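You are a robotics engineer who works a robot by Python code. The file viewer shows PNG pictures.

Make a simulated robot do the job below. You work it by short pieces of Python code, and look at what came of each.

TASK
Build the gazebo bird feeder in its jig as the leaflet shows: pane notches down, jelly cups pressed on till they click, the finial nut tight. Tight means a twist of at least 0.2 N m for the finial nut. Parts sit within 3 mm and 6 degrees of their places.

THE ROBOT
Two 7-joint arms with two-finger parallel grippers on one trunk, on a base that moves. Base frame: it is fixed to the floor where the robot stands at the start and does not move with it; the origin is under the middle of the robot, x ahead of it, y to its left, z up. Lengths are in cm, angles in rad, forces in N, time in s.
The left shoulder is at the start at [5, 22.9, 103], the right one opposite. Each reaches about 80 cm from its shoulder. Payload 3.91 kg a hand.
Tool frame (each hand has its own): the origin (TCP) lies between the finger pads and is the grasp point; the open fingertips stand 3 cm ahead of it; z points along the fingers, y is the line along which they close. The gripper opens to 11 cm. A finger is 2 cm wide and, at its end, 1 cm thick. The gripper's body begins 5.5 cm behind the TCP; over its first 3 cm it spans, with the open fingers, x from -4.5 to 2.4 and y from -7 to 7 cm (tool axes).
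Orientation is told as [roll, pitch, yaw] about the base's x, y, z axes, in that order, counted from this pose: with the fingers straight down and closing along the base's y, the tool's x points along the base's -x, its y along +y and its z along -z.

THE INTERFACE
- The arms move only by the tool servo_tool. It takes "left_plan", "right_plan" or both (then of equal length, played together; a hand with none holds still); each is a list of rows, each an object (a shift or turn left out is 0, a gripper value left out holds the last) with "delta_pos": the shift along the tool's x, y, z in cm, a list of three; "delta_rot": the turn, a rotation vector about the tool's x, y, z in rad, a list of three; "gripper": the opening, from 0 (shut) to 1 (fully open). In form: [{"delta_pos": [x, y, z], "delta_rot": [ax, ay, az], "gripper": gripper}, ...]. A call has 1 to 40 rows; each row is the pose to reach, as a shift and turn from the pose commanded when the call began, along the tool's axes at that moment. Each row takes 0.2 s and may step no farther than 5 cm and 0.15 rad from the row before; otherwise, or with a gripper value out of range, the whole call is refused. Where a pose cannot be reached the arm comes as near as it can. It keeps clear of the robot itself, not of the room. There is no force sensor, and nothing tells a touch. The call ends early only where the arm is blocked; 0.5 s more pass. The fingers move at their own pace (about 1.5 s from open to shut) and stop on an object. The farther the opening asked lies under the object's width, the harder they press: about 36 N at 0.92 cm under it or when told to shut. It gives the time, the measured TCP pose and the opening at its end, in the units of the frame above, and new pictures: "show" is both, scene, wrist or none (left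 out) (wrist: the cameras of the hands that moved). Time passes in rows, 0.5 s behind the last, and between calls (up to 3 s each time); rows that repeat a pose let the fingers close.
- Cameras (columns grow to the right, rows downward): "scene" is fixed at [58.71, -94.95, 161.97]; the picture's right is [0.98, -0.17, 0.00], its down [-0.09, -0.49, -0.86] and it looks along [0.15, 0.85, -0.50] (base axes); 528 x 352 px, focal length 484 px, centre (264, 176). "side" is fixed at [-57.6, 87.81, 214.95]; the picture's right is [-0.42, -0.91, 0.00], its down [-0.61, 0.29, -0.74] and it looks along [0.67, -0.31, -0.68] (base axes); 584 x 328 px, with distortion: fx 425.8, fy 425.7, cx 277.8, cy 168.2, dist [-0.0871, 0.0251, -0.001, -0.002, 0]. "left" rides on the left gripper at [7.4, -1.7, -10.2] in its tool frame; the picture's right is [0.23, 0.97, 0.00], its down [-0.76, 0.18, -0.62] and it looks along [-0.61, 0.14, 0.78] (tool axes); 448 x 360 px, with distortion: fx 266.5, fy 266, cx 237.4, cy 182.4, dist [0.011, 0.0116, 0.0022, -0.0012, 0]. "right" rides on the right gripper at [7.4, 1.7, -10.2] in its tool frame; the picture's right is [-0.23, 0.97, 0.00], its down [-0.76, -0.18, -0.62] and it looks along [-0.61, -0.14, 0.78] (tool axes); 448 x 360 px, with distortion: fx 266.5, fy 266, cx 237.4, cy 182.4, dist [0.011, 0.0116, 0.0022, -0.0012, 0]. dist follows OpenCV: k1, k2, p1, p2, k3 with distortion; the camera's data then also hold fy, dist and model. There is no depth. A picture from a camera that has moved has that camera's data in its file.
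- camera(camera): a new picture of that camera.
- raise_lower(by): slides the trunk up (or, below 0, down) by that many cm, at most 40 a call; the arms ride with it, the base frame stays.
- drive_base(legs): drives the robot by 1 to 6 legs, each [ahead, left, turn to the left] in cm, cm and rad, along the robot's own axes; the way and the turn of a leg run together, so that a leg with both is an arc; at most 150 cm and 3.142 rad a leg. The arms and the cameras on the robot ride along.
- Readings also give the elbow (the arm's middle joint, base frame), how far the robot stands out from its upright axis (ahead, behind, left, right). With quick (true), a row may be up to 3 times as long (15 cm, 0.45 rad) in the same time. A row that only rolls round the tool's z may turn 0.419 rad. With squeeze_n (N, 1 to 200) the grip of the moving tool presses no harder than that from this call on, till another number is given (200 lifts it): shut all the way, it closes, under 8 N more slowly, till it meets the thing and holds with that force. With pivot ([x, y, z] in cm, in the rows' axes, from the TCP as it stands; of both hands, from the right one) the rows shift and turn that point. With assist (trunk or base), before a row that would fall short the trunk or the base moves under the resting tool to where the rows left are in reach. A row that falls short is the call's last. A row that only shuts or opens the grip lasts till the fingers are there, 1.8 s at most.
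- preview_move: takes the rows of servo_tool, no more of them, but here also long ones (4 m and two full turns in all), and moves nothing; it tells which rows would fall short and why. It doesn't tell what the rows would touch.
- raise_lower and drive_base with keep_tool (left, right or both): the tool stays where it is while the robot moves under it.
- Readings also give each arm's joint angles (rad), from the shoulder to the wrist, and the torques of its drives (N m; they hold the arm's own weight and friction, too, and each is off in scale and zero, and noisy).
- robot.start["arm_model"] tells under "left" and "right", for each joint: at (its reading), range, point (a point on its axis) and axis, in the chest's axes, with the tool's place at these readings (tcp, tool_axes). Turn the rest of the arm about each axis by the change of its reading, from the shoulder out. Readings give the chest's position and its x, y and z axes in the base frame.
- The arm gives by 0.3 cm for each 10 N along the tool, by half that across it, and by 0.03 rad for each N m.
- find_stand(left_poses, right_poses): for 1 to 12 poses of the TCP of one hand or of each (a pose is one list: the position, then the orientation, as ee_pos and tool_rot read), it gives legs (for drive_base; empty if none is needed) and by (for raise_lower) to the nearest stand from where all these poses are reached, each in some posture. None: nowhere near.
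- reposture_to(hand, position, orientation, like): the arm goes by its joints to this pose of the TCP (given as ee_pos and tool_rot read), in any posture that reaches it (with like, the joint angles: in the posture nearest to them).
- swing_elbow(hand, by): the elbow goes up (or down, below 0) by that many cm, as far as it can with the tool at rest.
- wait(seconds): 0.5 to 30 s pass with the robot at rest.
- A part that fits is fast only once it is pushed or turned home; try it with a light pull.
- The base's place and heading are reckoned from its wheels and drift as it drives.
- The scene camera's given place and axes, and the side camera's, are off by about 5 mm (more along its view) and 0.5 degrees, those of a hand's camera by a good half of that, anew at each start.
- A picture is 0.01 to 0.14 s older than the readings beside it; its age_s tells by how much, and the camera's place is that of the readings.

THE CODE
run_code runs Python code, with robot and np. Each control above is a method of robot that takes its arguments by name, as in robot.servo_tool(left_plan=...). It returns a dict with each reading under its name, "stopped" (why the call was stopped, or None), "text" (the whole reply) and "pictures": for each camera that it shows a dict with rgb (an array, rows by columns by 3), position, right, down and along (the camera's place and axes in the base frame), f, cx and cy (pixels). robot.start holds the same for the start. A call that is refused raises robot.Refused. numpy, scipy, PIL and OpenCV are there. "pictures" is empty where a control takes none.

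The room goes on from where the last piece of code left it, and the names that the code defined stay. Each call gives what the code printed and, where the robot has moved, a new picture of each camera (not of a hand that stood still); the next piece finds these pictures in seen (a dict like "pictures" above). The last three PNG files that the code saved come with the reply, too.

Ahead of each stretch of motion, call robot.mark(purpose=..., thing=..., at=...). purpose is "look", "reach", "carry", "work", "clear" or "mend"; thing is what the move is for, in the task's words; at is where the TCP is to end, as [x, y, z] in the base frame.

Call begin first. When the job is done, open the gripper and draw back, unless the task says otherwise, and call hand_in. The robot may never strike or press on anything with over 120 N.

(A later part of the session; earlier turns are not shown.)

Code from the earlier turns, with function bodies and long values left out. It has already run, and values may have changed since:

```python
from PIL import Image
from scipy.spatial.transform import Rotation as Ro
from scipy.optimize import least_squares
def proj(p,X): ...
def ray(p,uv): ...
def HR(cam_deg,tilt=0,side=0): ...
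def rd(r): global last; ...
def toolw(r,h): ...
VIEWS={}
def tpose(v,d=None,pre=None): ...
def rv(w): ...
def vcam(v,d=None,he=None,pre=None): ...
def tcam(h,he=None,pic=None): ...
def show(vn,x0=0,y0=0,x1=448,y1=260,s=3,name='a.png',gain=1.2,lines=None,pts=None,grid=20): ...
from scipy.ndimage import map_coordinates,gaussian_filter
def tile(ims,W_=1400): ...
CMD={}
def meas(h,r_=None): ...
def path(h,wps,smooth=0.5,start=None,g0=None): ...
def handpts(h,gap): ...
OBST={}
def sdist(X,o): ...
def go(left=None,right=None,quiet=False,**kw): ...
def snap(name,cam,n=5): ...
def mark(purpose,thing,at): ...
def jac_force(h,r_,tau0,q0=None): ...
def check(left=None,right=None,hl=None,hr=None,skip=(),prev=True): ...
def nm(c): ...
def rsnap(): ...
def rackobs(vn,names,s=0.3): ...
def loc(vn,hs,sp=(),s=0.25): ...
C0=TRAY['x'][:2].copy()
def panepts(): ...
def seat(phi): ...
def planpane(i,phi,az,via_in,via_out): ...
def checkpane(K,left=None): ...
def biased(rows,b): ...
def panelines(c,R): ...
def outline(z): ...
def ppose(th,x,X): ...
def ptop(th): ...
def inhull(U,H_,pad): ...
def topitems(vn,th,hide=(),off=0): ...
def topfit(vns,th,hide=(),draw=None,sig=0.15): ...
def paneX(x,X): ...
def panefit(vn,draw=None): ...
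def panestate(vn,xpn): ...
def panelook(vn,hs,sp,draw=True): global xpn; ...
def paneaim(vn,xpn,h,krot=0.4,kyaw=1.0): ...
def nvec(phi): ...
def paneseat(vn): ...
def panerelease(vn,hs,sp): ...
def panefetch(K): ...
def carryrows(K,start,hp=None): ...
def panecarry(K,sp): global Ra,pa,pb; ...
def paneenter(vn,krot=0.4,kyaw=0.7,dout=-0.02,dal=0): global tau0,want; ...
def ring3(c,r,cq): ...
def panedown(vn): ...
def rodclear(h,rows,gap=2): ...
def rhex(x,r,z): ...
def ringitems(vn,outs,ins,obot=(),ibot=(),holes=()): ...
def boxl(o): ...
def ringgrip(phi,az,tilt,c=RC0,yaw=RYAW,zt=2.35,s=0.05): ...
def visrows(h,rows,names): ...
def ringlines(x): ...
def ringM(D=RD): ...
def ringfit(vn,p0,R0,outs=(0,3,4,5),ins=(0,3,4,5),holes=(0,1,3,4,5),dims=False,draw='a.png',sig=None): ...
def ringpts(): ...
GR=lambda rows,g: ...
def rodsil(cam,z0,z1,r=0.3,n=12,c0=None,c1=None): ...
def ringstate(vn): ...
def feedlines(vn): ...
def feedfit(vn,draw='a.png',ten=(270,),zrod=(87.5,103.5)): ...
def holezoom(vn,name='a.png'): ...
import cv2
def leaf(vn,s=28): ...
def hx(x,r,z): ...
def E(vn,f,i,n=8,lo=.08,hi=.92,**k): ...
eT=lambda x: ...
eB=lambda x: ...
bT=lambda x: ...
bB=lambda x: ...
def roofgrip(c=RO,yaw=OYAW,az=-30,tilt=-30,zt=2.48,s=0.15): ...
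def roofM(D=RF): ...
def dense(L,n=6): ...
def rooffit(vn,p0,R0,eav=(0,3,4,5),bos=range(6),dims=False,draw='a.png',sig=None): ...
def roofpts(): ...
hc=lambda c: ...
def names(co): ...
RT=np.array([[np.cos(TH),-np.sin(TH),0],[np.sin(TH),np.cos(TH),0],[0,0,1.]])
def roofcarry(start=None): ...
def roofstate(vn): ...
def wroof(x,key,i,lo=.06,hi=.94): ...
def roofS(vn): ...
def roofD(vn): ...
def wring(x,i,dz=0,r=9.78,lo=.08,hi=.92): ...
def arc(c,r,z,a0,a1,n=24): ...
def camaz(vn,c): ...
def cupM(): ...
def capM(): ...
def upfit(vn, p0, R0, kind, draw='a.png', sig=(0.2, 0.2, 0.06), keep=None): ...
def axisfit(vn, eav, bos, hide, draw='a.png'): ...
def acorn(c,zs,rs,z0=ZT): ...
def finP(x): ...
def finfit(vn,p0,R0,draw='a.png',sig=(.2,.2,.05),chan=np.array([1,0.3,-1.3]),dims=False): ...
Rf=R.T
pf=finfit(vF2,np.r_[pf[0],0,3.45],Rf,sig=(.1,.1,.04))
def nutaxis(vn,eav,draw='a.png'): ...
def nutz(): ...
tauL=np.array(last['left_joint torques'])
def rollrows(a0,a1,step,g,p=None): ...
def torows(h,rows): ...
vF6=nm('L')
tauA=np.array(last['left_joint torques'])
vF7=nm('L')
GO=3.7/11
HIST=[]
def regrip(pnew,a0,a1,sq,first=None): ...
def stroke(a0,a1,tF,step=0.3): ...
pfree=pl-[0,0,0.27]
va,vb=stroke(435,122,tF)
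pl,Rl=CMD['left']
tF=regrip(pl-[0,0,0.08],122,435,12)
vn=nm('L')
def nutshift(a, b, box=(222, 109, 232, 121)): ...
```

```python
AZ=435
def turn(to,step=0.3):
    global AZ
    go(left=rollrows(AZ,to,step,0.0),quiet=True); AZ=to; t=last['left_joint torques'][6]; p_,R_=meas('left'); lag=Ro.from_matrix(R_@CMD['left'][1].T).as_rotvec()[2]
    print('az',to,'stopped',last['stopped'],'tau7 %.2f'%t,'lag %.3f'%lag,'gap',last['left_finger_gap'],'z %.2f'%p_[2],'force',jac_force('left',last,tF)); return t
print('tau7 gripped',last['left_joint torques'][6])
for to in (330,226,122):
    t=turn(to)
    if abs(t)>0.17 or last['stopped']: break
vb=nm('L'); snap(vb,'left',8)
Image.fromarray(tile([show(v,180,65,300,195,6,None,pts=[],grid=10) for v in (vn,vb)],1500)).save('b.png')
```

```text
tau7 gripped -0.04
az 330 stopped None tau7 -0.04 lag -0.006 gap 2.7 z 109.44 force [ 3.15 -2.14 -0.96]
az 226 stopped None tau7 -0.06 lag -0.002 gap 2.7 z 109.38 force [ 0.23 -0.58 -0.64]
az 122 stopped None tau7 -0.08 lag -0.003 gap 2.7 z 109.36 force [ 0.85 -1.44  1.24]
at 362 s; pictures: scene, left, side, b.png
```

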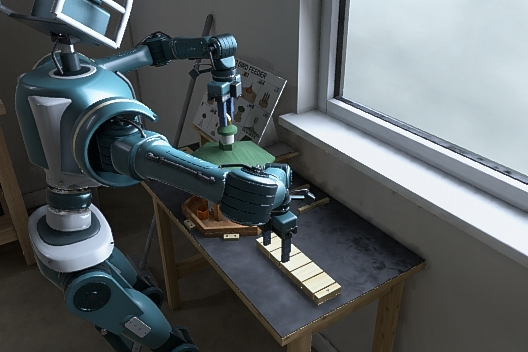

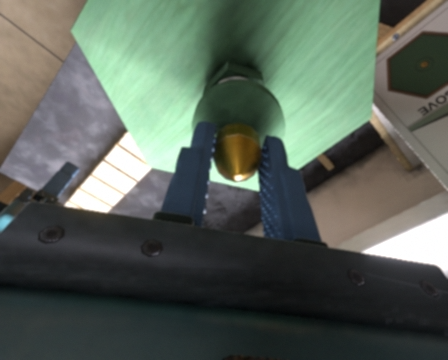

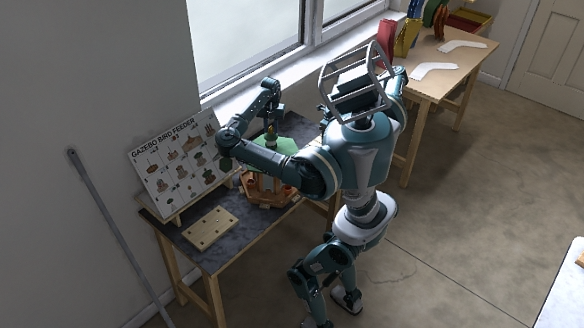

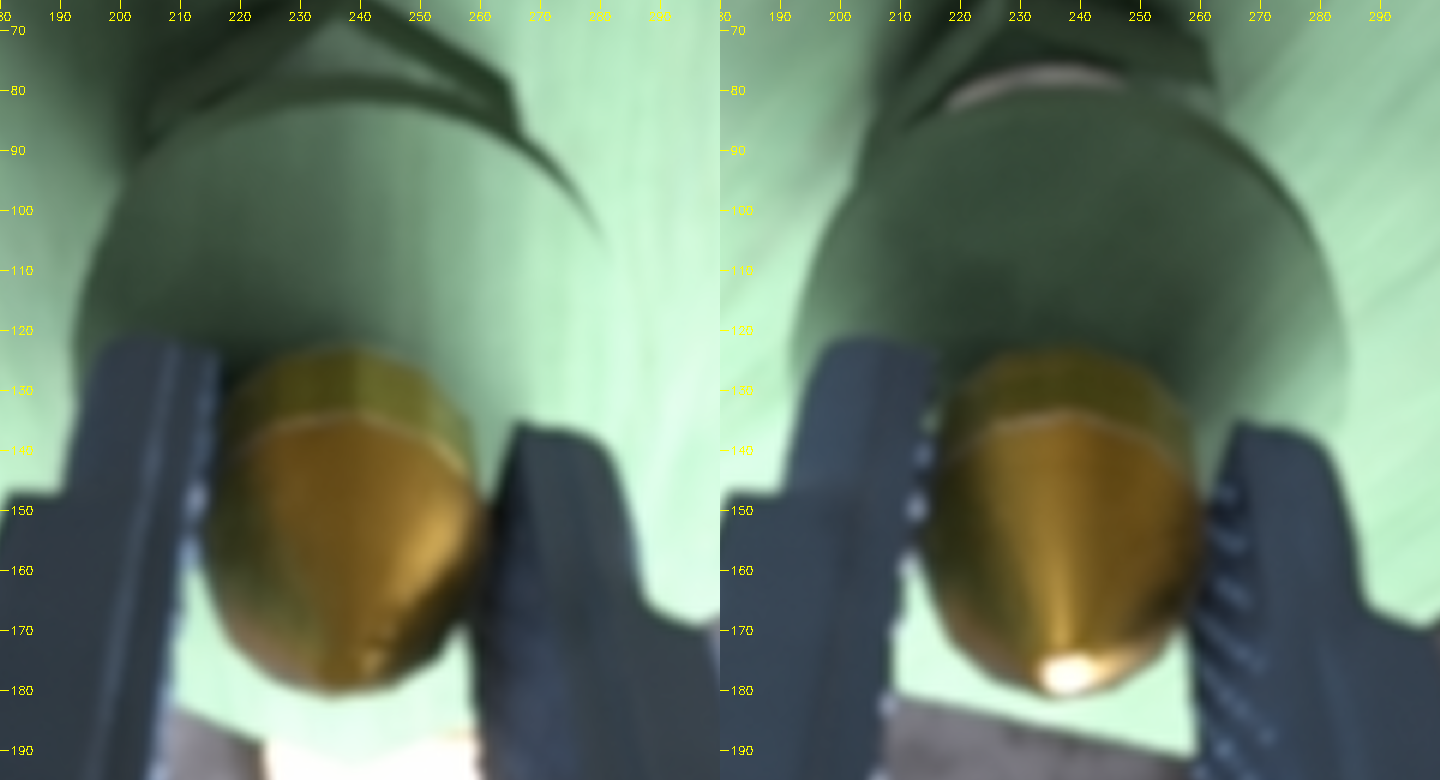

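```python
pl,Rl=CMD['left']; tF=regrip(pl-[0,0,0.09],122,435,12); AZ=435; vn=nm('L'); snap(vn,'left',8); snap('S36','scene',16)
print('tau7 open',tF[6],'gripped',last['left_joint torques'][6],meas('left')[0])
for to in (330,226,122):
    t=turn(to)
    if abs(t)>0.17 or last['stopped']: break
vb=nm('L'); snap(vb,'left',8)
Image.fromarray(tile([show(v,180,65,300,195,5,None,pts=[],grid=10) for v in (vn,vb)]+[show(v,214,105,240,135,18,None,pts=[],grid=5,gain=1.3) for v in ('S35','S36')],1300)).save('b.png')
```

```text
tau7 open 0.04 gripped -0.05 [ -0.04   1.02 109.41]
az 330 stopped None tau7 -0.08 lag -0.005 gap 2.66 z 109.38 force [2.94 0.57 0.68]
az 226 stopped None tau7 -0.04 lag 0.001 gap 2.66 z 109.23 force [-0.15  0.66  0.94]
az 122 stopped None tau7 -0.05 lag -0.005 gap 2.66 z 109.21 force [-0.52  0.6   0.02]
at 373 s; pictures: scene, side, b.png
```

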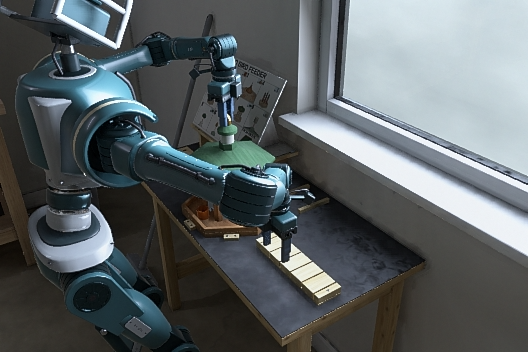

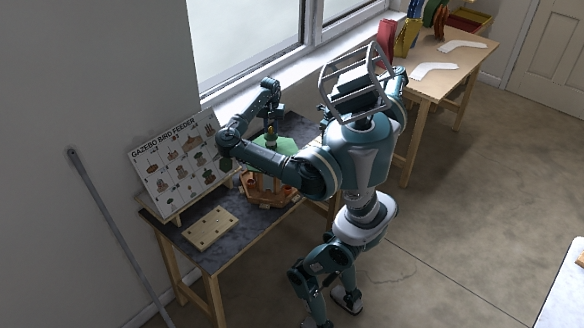

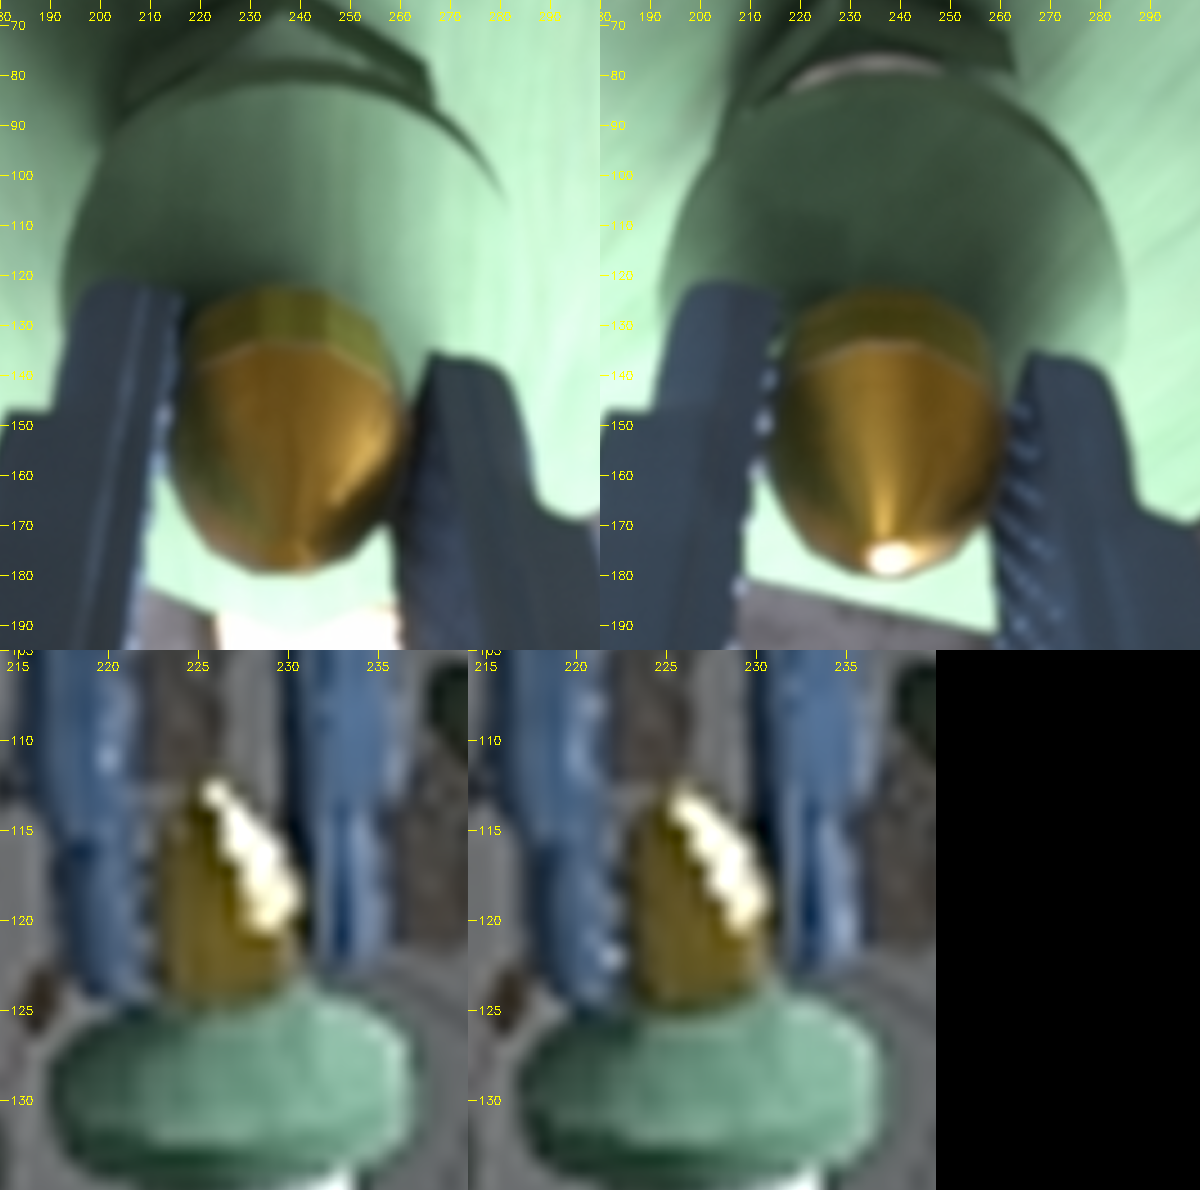

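```python
def cycle(dz=0.1,sq=12,stops=(278,122)):
    global tF,AZ,vn,vb
    pl,Rl=CMD['left']; tF=regrip(pl-[0,0,dz],AZ,435,sq); AZ=435; vn=nm('L'); snap(vn,'left',8); sn=nm('S'); snap(sn,'scene',16)
    print('tau7 open',tF[6],'gripped',last['left_joint torques'][6],meas('left')[0])
    for to in stops:
        t=turn(to)
        if abs(t)>0.17 or last['stopped']: break
    vb=nm('L'); snap(vb,'left',8)
    Image.fromarray(tile([show(v,180,65,300,195,5,None,pts=[],grid=10) for v in (vn,vb)]+[show(v,214,105,240,135,18,None,pts=[],grid=5,gain=1.3) for v in ('S36',sn)],1300)).save('b.png')
cycle(stops=(330,226,122))
```

```text
tau7 open -0.05 gripped -0.02 [  0.07   1.06 109.21]
az 330 stopped None tau7 -0.10 lag -0.001 gap 2.67 z 109.19 force [-2.66  2.38  0.21]
az 226 stopped None tau7 -0.12 lag 0.000 gap 2.67 z 109.30 force [-5.31  1.98 -0.01]
az 122 stopped None tau7 -0.08 lag 0.000 gap 2.66 z 109.17 force [-6.13  6.   -0.99]
at 384 s; pictures: scene, side, b.png
```

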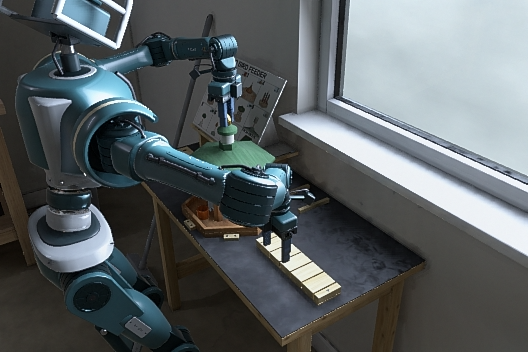

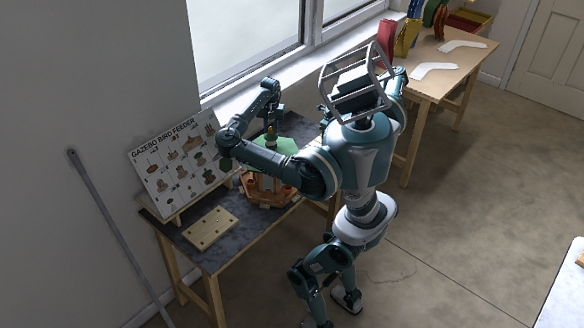

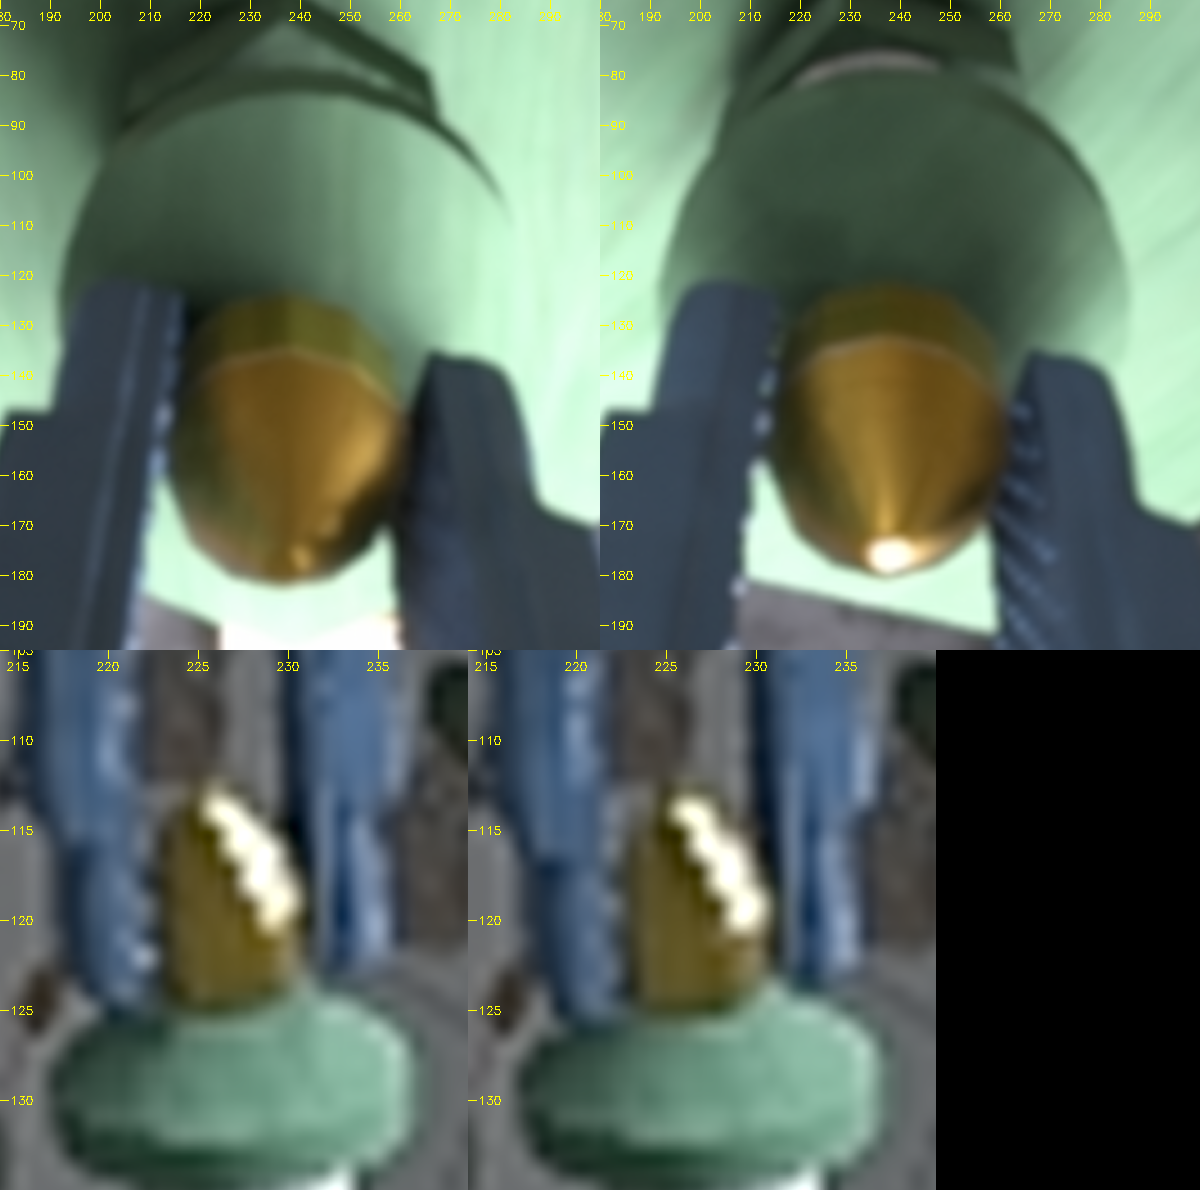

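```python
cycle(dz=0.08,stops=(330,226,122))
```

```text
tau7 open 0.02 gripped 0.04 [ -0.03   1.13 109.12]
az 330 stopped None tau7 0.00 lag 0.001 gap 2.66 z 109.13 force [-2.68  0.27  1.56]
az 226 stopped None tau7 -0.03 lag -0.002 gap 2.65 z 109.23 force [-2.21 -4.33  1.78]
az 122 stopped None tau7 -0.07 lag 0.001 gap 2.66 z 109.10 force [-2.1  -2.52  1.42]
at 395 s; pictures: scene, side, b.png
```

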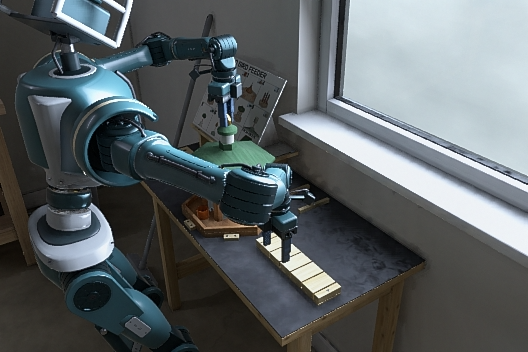

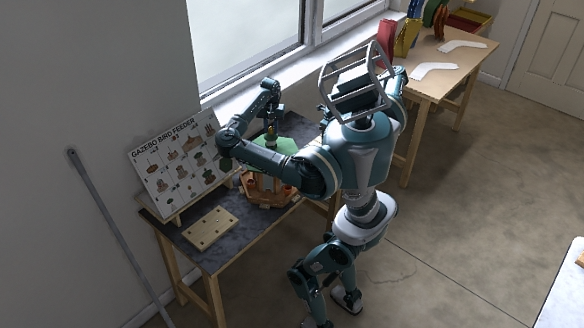

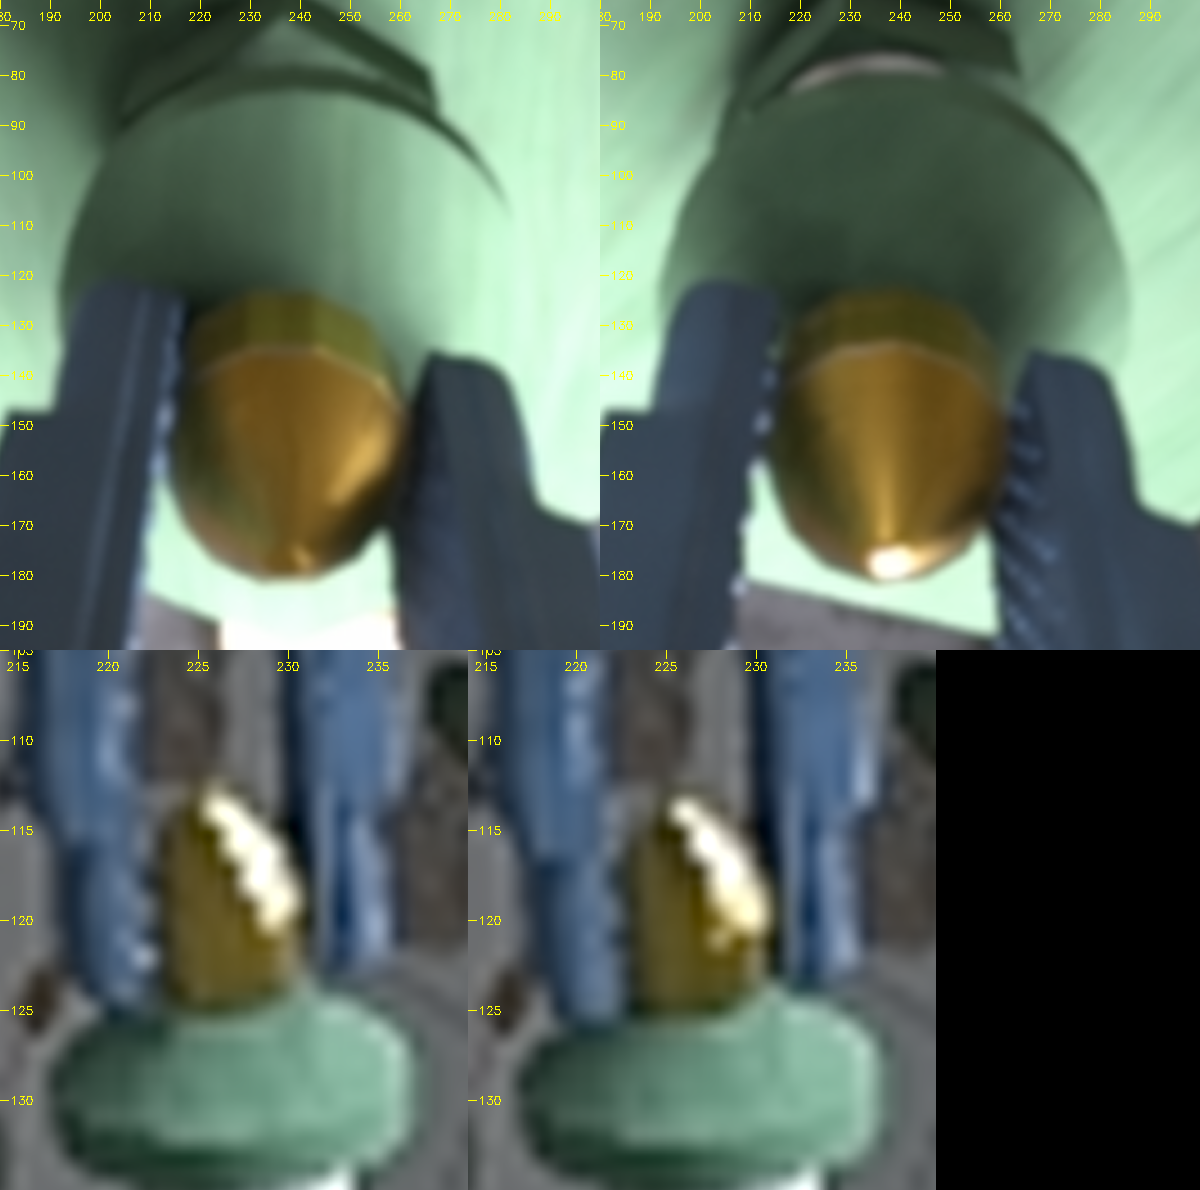

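```python
Ls_=[v for v in VIEWS if v[0]=='L' and v[1:].isdigit() and int(v[1:])>=119]; Ss_=[v for v in VIEWS if v[0]=='S' and v[1:].isdigit() and int(v[1:])>=31]; print(Ls_,list(VIEWS)[-14:])
def prof(vn,x0,x1,y0,y1,w=(1,1,1)):
    im=np.asarray(vcam(vn)['rgb'],float)[y0:y1,x0:x1]@np.array(w,float); return im.mean(1)
def subedge(pf_,y0,sg):
    g=sg*np.gradient(gaussian_filter(pf_,0.6)); i=int(np.argmax(g[1:-1]))+1; d=0.5*(g[i-1]-g[i+1])/(g[i-1]-2*g[i]+g[i+1]); return y0+i+d
for v in Ls_:
    p,R=tpose(VIEWS[v]); az=np.degrees(np.arctan2(R[1,0],R[0,0]))
    if abs(az-75)<5: 
        yc=subedge(prof(v,236,243,76,90),76,1); yn=subedge(prof(v,233,243,129,141,(1,0,0)),129,1); yb=subedge(prof(v,232,242,174,188),174,1)
        print(v,'z %.2f cap %.2f nut shoulder %.2f back %.2f  diff %.2f %.2f'%(p[2],yc,yn,yb,yn-yc,yb-yc))
Sv=['S33','S35','S36']+[v for v in list(VIEWS)[-10:] if VIEWS[v]['cam']=='scene' and v not in('S35','S36')]
for v in Sv: print(v,'bottom edge %.2f'%subedge(prof(v,224,229,121,130,(-1,1,0.5)),121,1),np.round(prof(v,224,229,121,129,(0,1,0))))
Image.fromarray(tile([show(v,217,108,236,131,16,None,pts=[],grid=5,gain=1.3) for v in Sv],1600)).save('b.png')
```

```text
['L119', 'L120', 'L121', 'L122', 'L123', 'L124', 'L125', 'L126', 'L127', 'L128', 'L130', 'L131', 'L133'] ['L122', 'L123', 'S35', 'L124', 'L125', 'L126', 'S36', 'L127', 'L128', 'S129', 'L130', 'L131', 'S132', 'L133']
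L119 z 109.67 cap 81.53 nut shoulder 133.91 back 180.87  diff 52.38 99.34
L122 z 109.45 cap 83.08 nut shoulder 135.33 back 182.59  diff 52.25 99.51
L124 z 109.46 cap 82.06 nut shoulder 133.13 back 180.80  diff 51.06 98.73
L126 z 109.44 cap 81.63 nut shoulder 132.67 back 179.90  diff 51.04 98.27
L128 z 109.21 cap 83.68 nut shoulder 134.09 back 181.88  diff 50.41 98.19
L131 z 109.12 cap 83.12 nut shoulder 133.84 back 181.00  diff 50.72 97.88
S33 bottom edge 124.26 [ 65.  63.  62.  55. 120.  99. 103. 111.]
S35 bottom edge 124.98 [ 67.  66.  66.  63.  78. 103. 107. 115.]
S36 bottom edge 125.24 [ 61.  60.  59.  54.  60. 112. 109. 116.]
S129 bottom edge 125.47 [ 65.  60.  60.  58.  52. 107. 108. 115.]
S132 bottom edge 125.51 [ 71.  55.  54.  51.  47. 101. 104. 111.]
at 395 s; pictures: b.png
```

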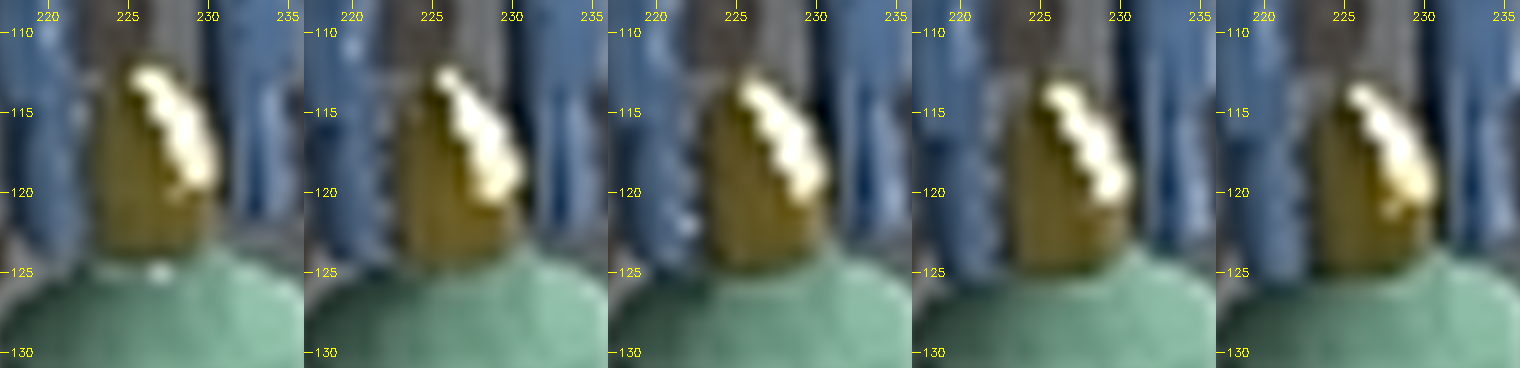

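```python
cycle(dz=0.05,stops=(330,226,122))
sn=[v for v in VIEWS if VIEWS[v]['cam']=='scene'][-1]; print(sn,'bottom edge %.2f'%subedge(prof(sn,224,229,121,130,(-1,1,0.5)),121,1),np.round(prof(sn,224,229,121,129,(0,1,0))))
```

```text
tau7 open 0.02 gripped -0.06 [ -0.06   1.   109.14]
az 330 stopped None tau7 -0.18 lag 0.002 gap 2.64 z 109.19 force [-2.45  2.    0.67]
S135 bottom edge 125.52 [ 54.  54.  52.  50.  49.  97. 100. 108.]
at 402 s; pictures: scene, left, side, b.png
```

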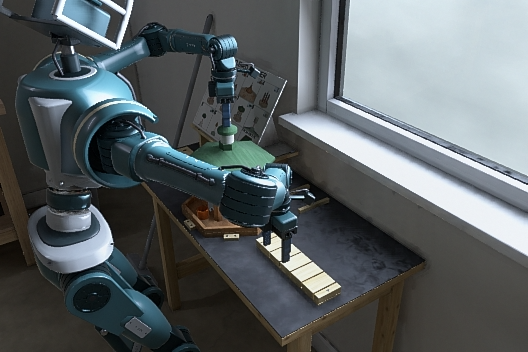

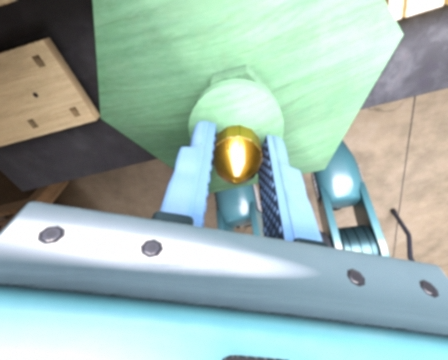

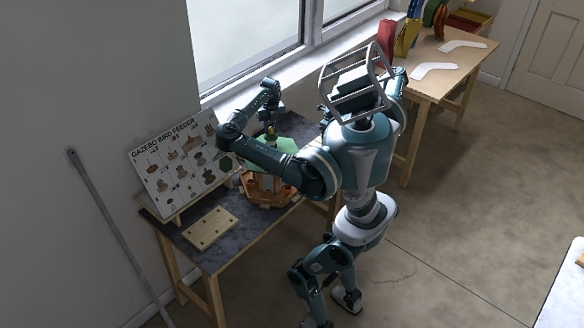

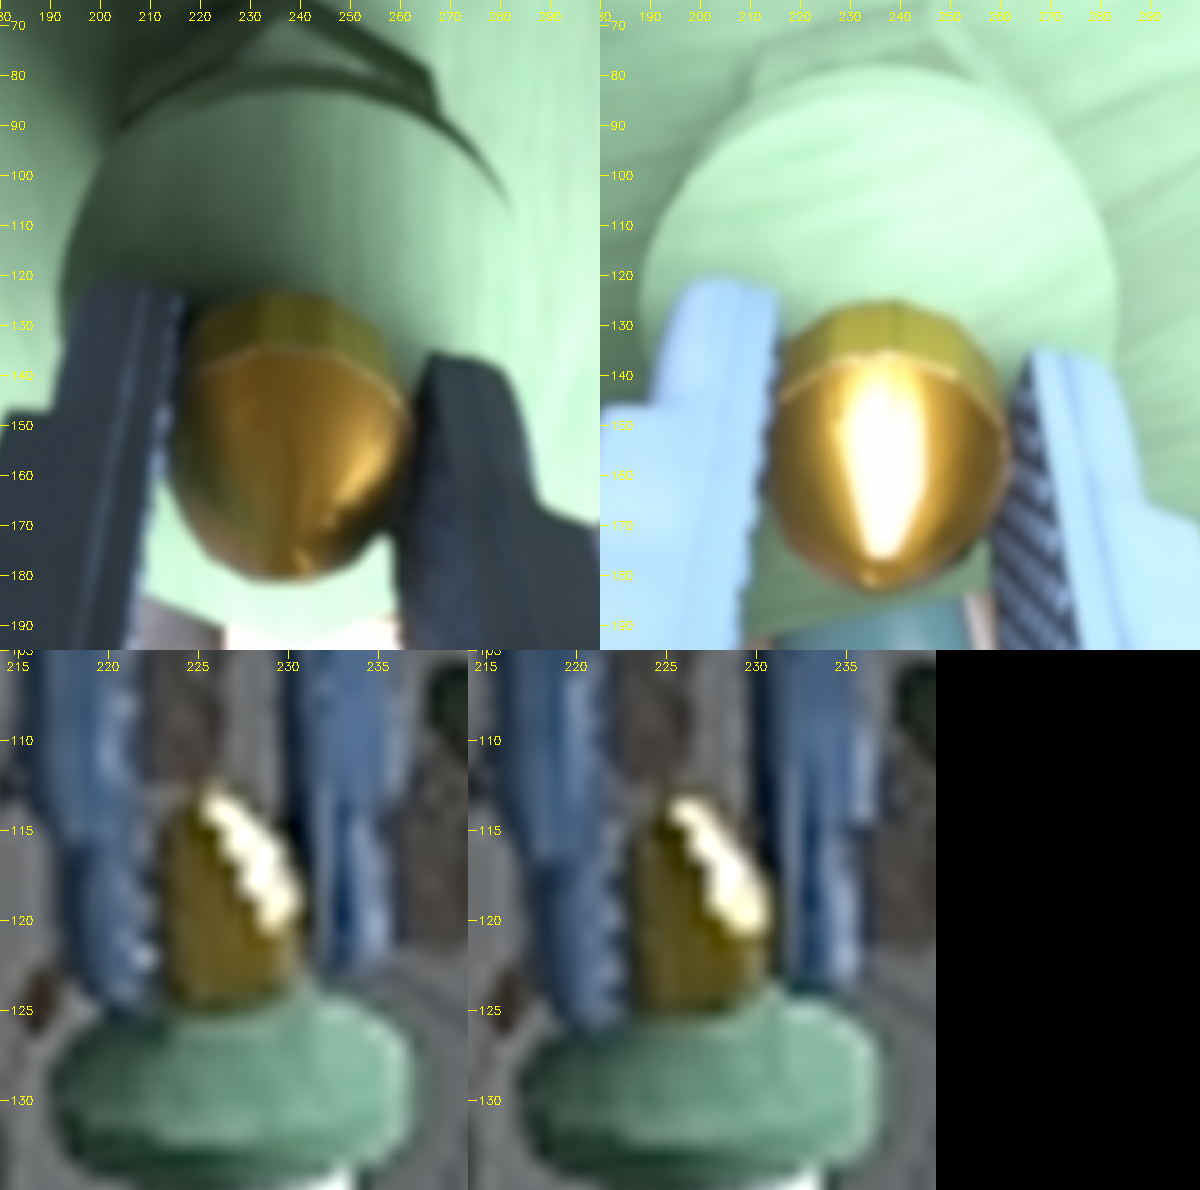

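```python
def tau7(n=8):
    return np.array([robot.camera(camera='left').get('left_joint torques',[np.nan]*7)[6] for _ in range(n)])
print('now',tau7(6))
go(left=[(*CMD['left'],0.0)],squeeze_n=200,quiet=True); print('gripped',last['left_finger_gap'],tau7(4))
for k in range(3):
    t=turn(AZ-12,0.08); T=tau7(6); print('   ',T,np.nanmean(T))
    if np.nanmean(T)<-0.42 or last['stopped']: break
vb2=nm('L'); snap(vb2,'left',8)
Image.fromarray(tile([show(v,195,105,285,195,7,None,pts=[],grid=10) for v in (vb,vb2)],1300)).save('b.png')
```

```text
now [nan nan nan nan nan nan]
gripped 2.61 [nan nan nan nan]
az 318 stopped None tau7 -0.36 lag 0.010 gap 2.61 z 109.19 force [-2.9   1.42  0.35]
code204:6: RuntimeWarning: Mean of empty slice
  t=turn(AZ-12,0.08); T=tau7(6); print('   ',T,np.nanmean(T))
    [nan nan nan nan nan nan] nan
code204:7: RuntimeWarning: Mean of empty slice
  if np.nanmean(T)<-0.42 or last['stopped']: break
az 306 stopped None tau7 -0.20 lag 0.007 gap 2.62 z 109.19 force [-1.97  1.92 -0.51]
    [nan nan nan nan nan nan] nan
az 294 stopped None tau7 -0.22 lag 0.009 gap 2.62 z 109.19 force [-3.07  0.73 -0.02]
    [nan nan nan nan nan nan] nan
at 406 s; pictures: scene, left, side, b.png
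```

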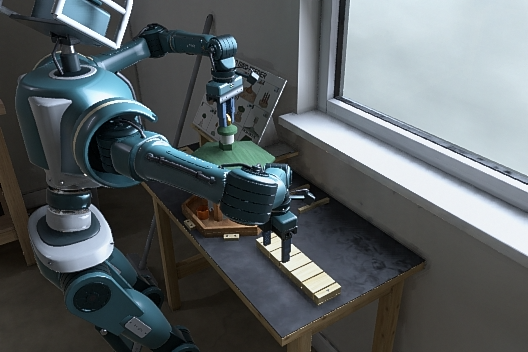

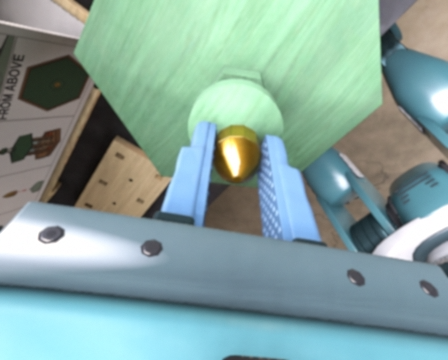

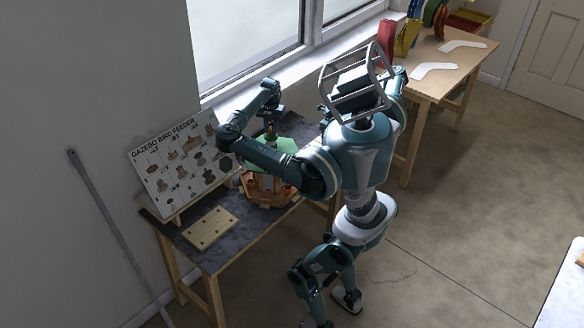

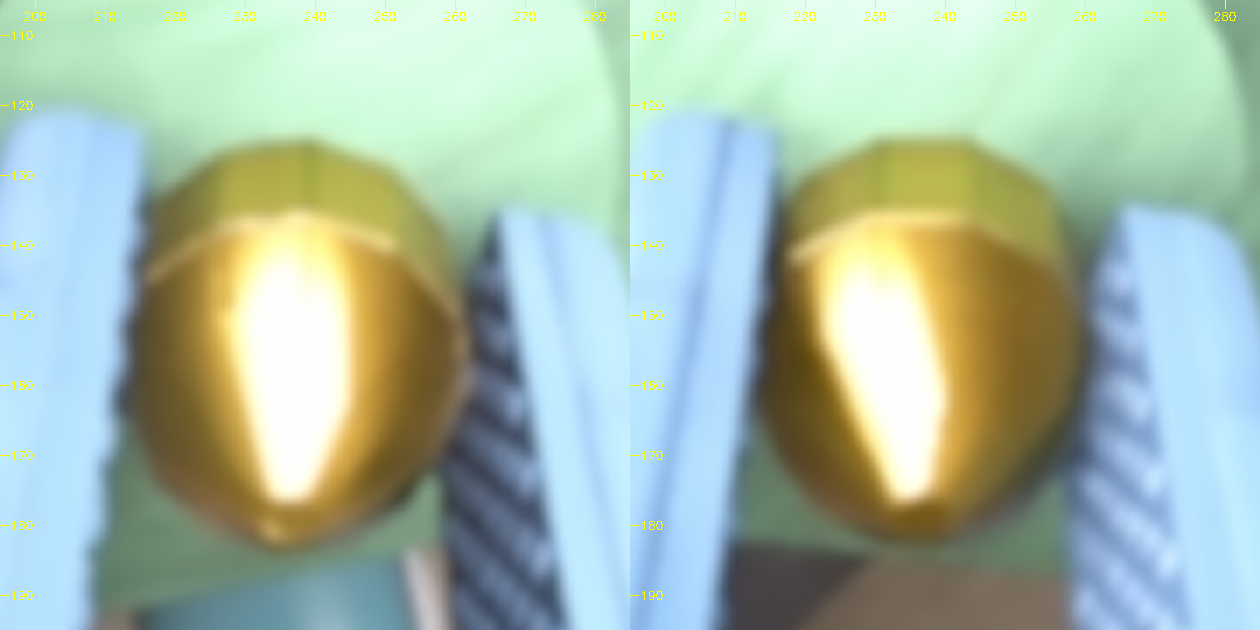

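```python
VS=[vb2]
for k in range(3):
    t=turn(AZ-22,0.1); v=nm('L'); snap(v,'left',6); VS.append(v)
    if t<-0.42 or last['stopped']: break
Image.fromarray(tile([show(v,205,110,275,190,6,None,pts=[],grid=10) for v in VS],1700)).save('b.png')
```

```text
az 272 stopped None tau7 -0.26 lag 0.010 gap 2.63 z 109.06 force [-2.87  0.55 -0.79]
az 250 stopped None tau7 -0.20 lag 0.002 gap 2.62 z 109.07 force [ 0.97 -1.14  0.46]
az 228 stopped None tau7 -0.27 lag 0.009 gap 2.62 z 109.07 force [-3.53  1.17 -0.13]
at 410 s; pictures: scene, left, side, b.png
```

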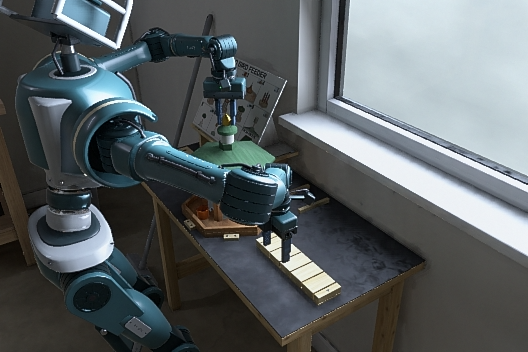

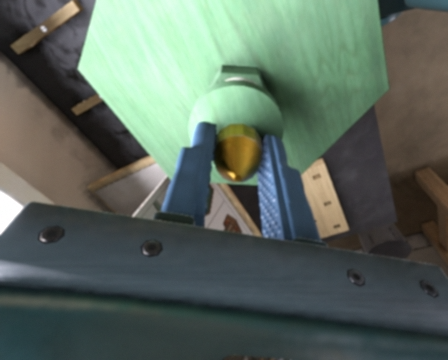

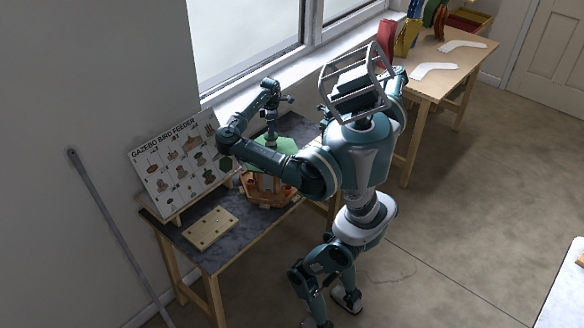

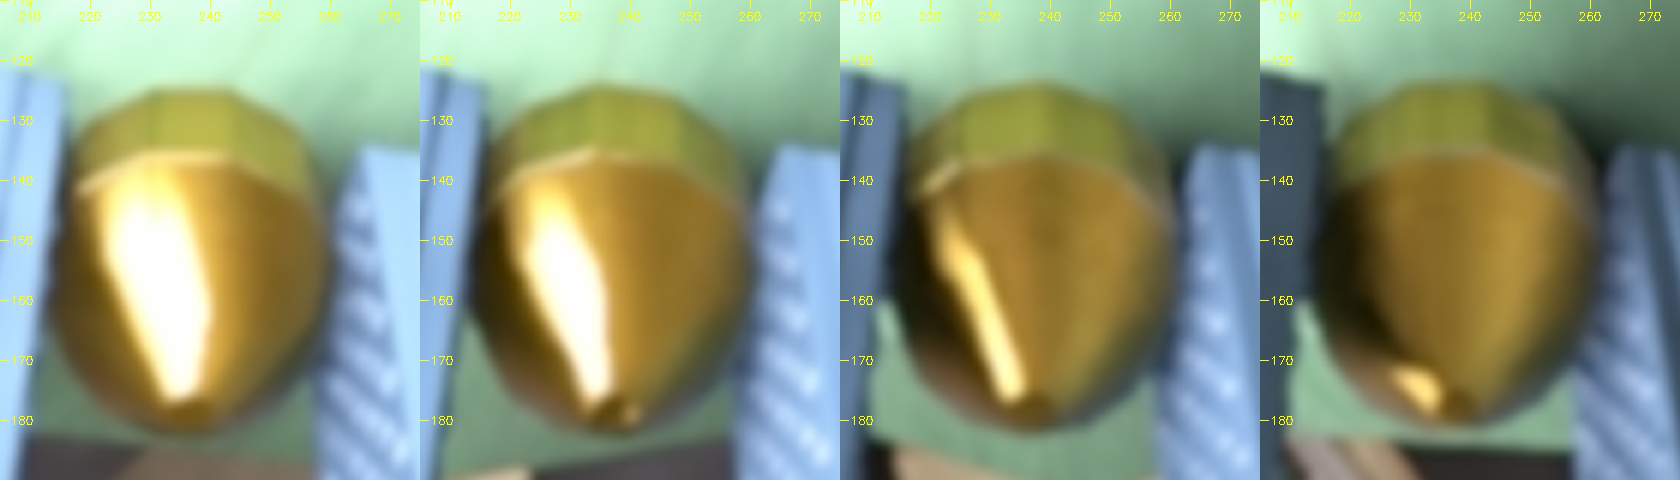

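```python
T=[]
for k in range(6):
    r_=robot.wait(seconds=0.5); T.append(r_['left_joint torques']); lag=Ro.from_matrix((RT.T@toolw(r_,'left')[1])@CMD['left'][1].T).as_rotvec()[2]
    print(r_['time'],r_['left_joint torques'],'lag %.4f'%lag,r_['left_finger_gap'],r_['left_joint angles'][6])
print(np.mean(T,0),np.std(T,0)); print(r_['text'])
```

```text
410.3 [13.0, -0.58, 6.0, -1.86, -0.02, 0.01, -0.17] lag 0.0072 2.6 -0.895
410.8 [12.66, -0.08, 5.81, -1.66, 0.01, 0.09, -0.12] lag 0.0072 2.6 -0.895
411.3 [12.75, 0.36, 5.95, -1.17, -0.03, -0.01, -0.16] lag 0.0072 2.6 -0.895
411.8 [12.48, 0.26, 6.06, -1.09, -0.11, -0.07, -0.03] lag 0.0072 2.6 -0.895
412.3 [12.51, 0.41, 5.73, -1.37, -0.12, -0.03, -0.06] lag 0.0072 2.6 -0.897
412.8 [12.81, 0.07, 5.55, -1.52, -0.06, -0.02, -0.12] lag 0.0072 2.6 -0.897
[12.7   0.07  5.85 -1.45 -0.06 -0.01 -0.11] [0.18 0.34 0.17 0.27 0.05 0.05 0.05]
time: 412.8
left_ee_pos: [69.99, 32.43, 109.07]
left_tool_rot: [-0.001, 0.0, 1.26]
left_finger_gap: 2.6
left_joint angles: [1.691, 0.325, -1.443, 1.702, -1.435, 1.721, -0.897]
left_joint torques: [12.81, 0.07, 5.55, -1.52, -0.06, -0.02, -0.12]
left_elbow: [52.03, 55.99, 123.49]
right_ee_pos: [77.56, -1.37, 87.94]
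right_tool_rot: [-0.003, -0.001, -2.728]
right_finger_gap: 7.02
right_joint angles: [1.593, 1.248, -2.046, 2.075, -1.794, 1.173, 0.862]
right_joint torques: [7.22, -0.72, 3.48, 1.36, 0.04, 0.03, -0.05]
right_elbow: [67.83, -27.18, 118.9]
trunk travel left (down, up): [-41.6, 8.7]
robot x, y, heading: [32.35, 13.85, 0.405]
stands out: [47.7, 29.5, 36.6, 58.5]
chest position: [32.38, 13.75, 119.57]
chest axes: [[0.9184, 0.3957, 0.0], [-0.3957, 0.9184, 0.0], [0.0, 0.0, 1.0]]
at 413 s; pictures: scene, side
```

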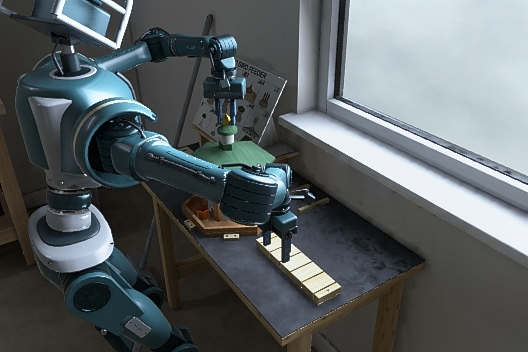

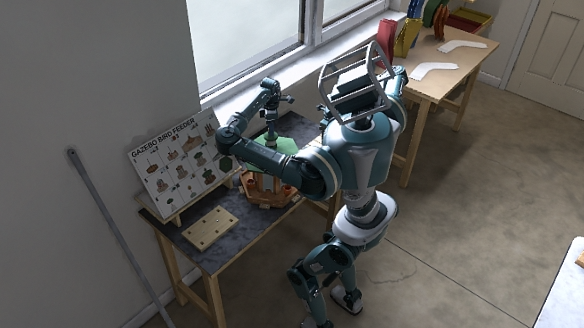

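```python
print('q7 at the end of the last step',last['left_joint angles'][6])
pl,Rl=CMD['left']; rows=[(pl,HR(AZ-a,0),0.0) for a in (22,44)]
go(left=rows,show='wrist'); AZ-=44; R0_=last; seq=[(last['time'],last['left_joint torques'][6],last['left_joint angles'][6],last['pictures']['left']['rgb'].copy(),last['pictures']['left'].get('age_s'))]
for k in range(5):
    im=robot.camera(camera='left'); seq.append((im.get('time'),np.nan,np.nan,im['pictures']['left']['rgb'].copy(),im['pictures']['left'].get('age_s')))
r_=robot.wait(seconds=3); im=robot.camera(camera='left'); seq.append((r_['time'],r_['left_joint torques'][6],r_['left_joint angles'][6],im['pictures']['left']['rgb'].copy(),0))
# turn of the background between pictures = turn of the hand about the nut
def yawbetween(A,B):
    g=lambda X:cv2.cvtColor(np.asarray(X,np.uint8),cv2.COLOR_RGB2GRAY); a,b=g(A),g(B); mask=np.zeros_like(a); mask[4:190,4:165]=255; mask[4:185,315:444]=255
    P=cv2.goodFeaturesToTrack(b,200,0.01,5,mask=mask); Q,st,_=cv2.calcOpticalFlowPyrLK(b,a,P,None,winSize=(17,17),maxLevel=1); P=P[st[:,0]>0,0]; Q=Q[st[:,0]>0,0]
    q=tcam('left'); dP=np.array([np.ravel(ray(q,u)) for u in P]); dP=dP[:,-3:]; X=q['position']+dP*((33-q['position'][2])/dP[:,2])[:,None]
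    f=lambda x:(proj(q,X@rv(np.array(x)).T)-Q).ravel(); s=least_squares(f,[0,0,0],loss='soft_l1',f_scale=0.2); return s.x*1e3,len(P)
for s in seq: print(s[0],s[1],s[2],s[4],yawbetween(s[3],seq[-1][3]))
```

```text
q7 at the end of the last step -0.894
t 413.8 left at [  0.05   1.09 109.08] err [ 0.08 -0.02 -0.12] [ 0. -1.  7.] gap 2.6 q [ 1.66  0.32 -1.41  1.7  -1.46  1.75 -1.66] chest z 119.57
413.8 -0.22 -1.662 0.094 (array([-0.59,  0.94,  6.98]), 50)
None nan nan 0.094 (array([-0.56,  0.9 ,  6.94]), 50)
None nan nan 0.094 (array([-0.4 ,  0.59,  6.72]), 50)
None nan nan 0.094 (array([-0.17,  0.15,  6.52]), 50)
None nan nan 0.094 (array([-0.92,  1.58,  7.35]), 50)
None nan nan 0.094 (array([ 0.62, -1.2 ,  6.05]), 50)
416.8 -0.12 -1.665 0 (array([0., 0., 0.]), 50)
at 417 s; pictures: scene, left, side
```

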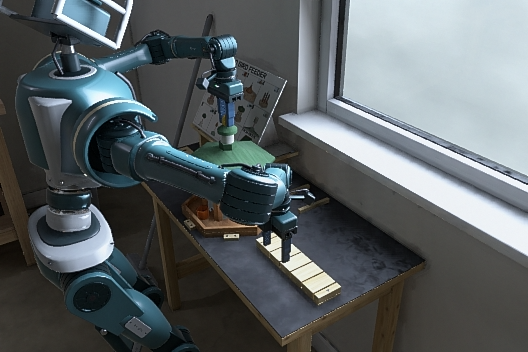

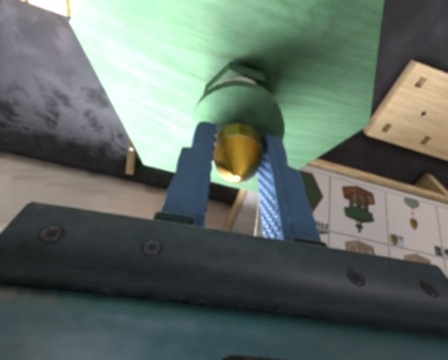

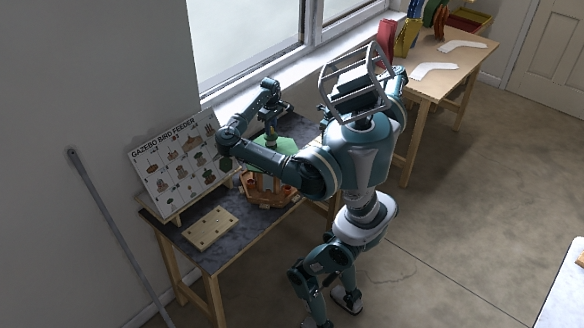

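```python
pl,Rl=CMD['left']; OBST['nut']=('cyl',C0[0],C0[1],1.35,105,109.4)
r0=[(pl,Rl,5.0/11)]
rL=path('left',[(pl+[0,0,5.5],None,dict(v=12)),((-2.5,9,115.5),None),((-7.5,27,108),None,dict(v=16,gap=8))],g0=5/11)
a,b=check(left=rL); Hp=handpts('left',5); cl=[round(float(sdist(r[0]+Hp@r[1].T,OBST['nut']).min()),1) for r in rL]; print(cl)
assert min(cl)>0.7
mark('clear','finial nut',(-7.5,27,108)); go(left=r0,quiet=True); vE=nm('L'); snap(vE,'left',8); go(left=rL)
snap('SE','scene',20); snap('DE','side',20)
Image.fromarray(tile([show('SE',175,100,290,245,7,None,pts=[],gain=1.2),show('DE',232,118,312,218,8,None,pts=[],gain=1.1)],1500)).save('a.png')
show(vE,170,50,310,200,7,'b.png',pts=[],grid=10);
```

```text
left 13 rows; ik err 0.01@12 margin(joint,row) (0.15, 6, 5) q [ 1.57  1.24 -1.29  2.23 -1.4   1.79 -2.06] elbow [-25.  51. 120.] 
   near: {'rod/hand': (2.2, 0), 'cap2/hand': (2.0, 0), 'nut/hand': (1.1, 2)}
   arms apart (25.6, 0)
   preview every row is in reach
[1.1, 1.1, 1.1, 2.3, 2.9, 5.1, 7.8, 10.7, 13.4, 16.0, 18.3, 19.9, 20.4]
t 420.6 left at [ -7.3   26.84 107.84] err [ 0.2  -0.16 -0.16] [-3.  4.  1.] gap 7.96 q [ 1.75  1.24 -1.5   2.21 -1.37  1.73 -2.07] chest z 119.23
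at 421 s; pictures: scene, left, side, a.png, b.png
```

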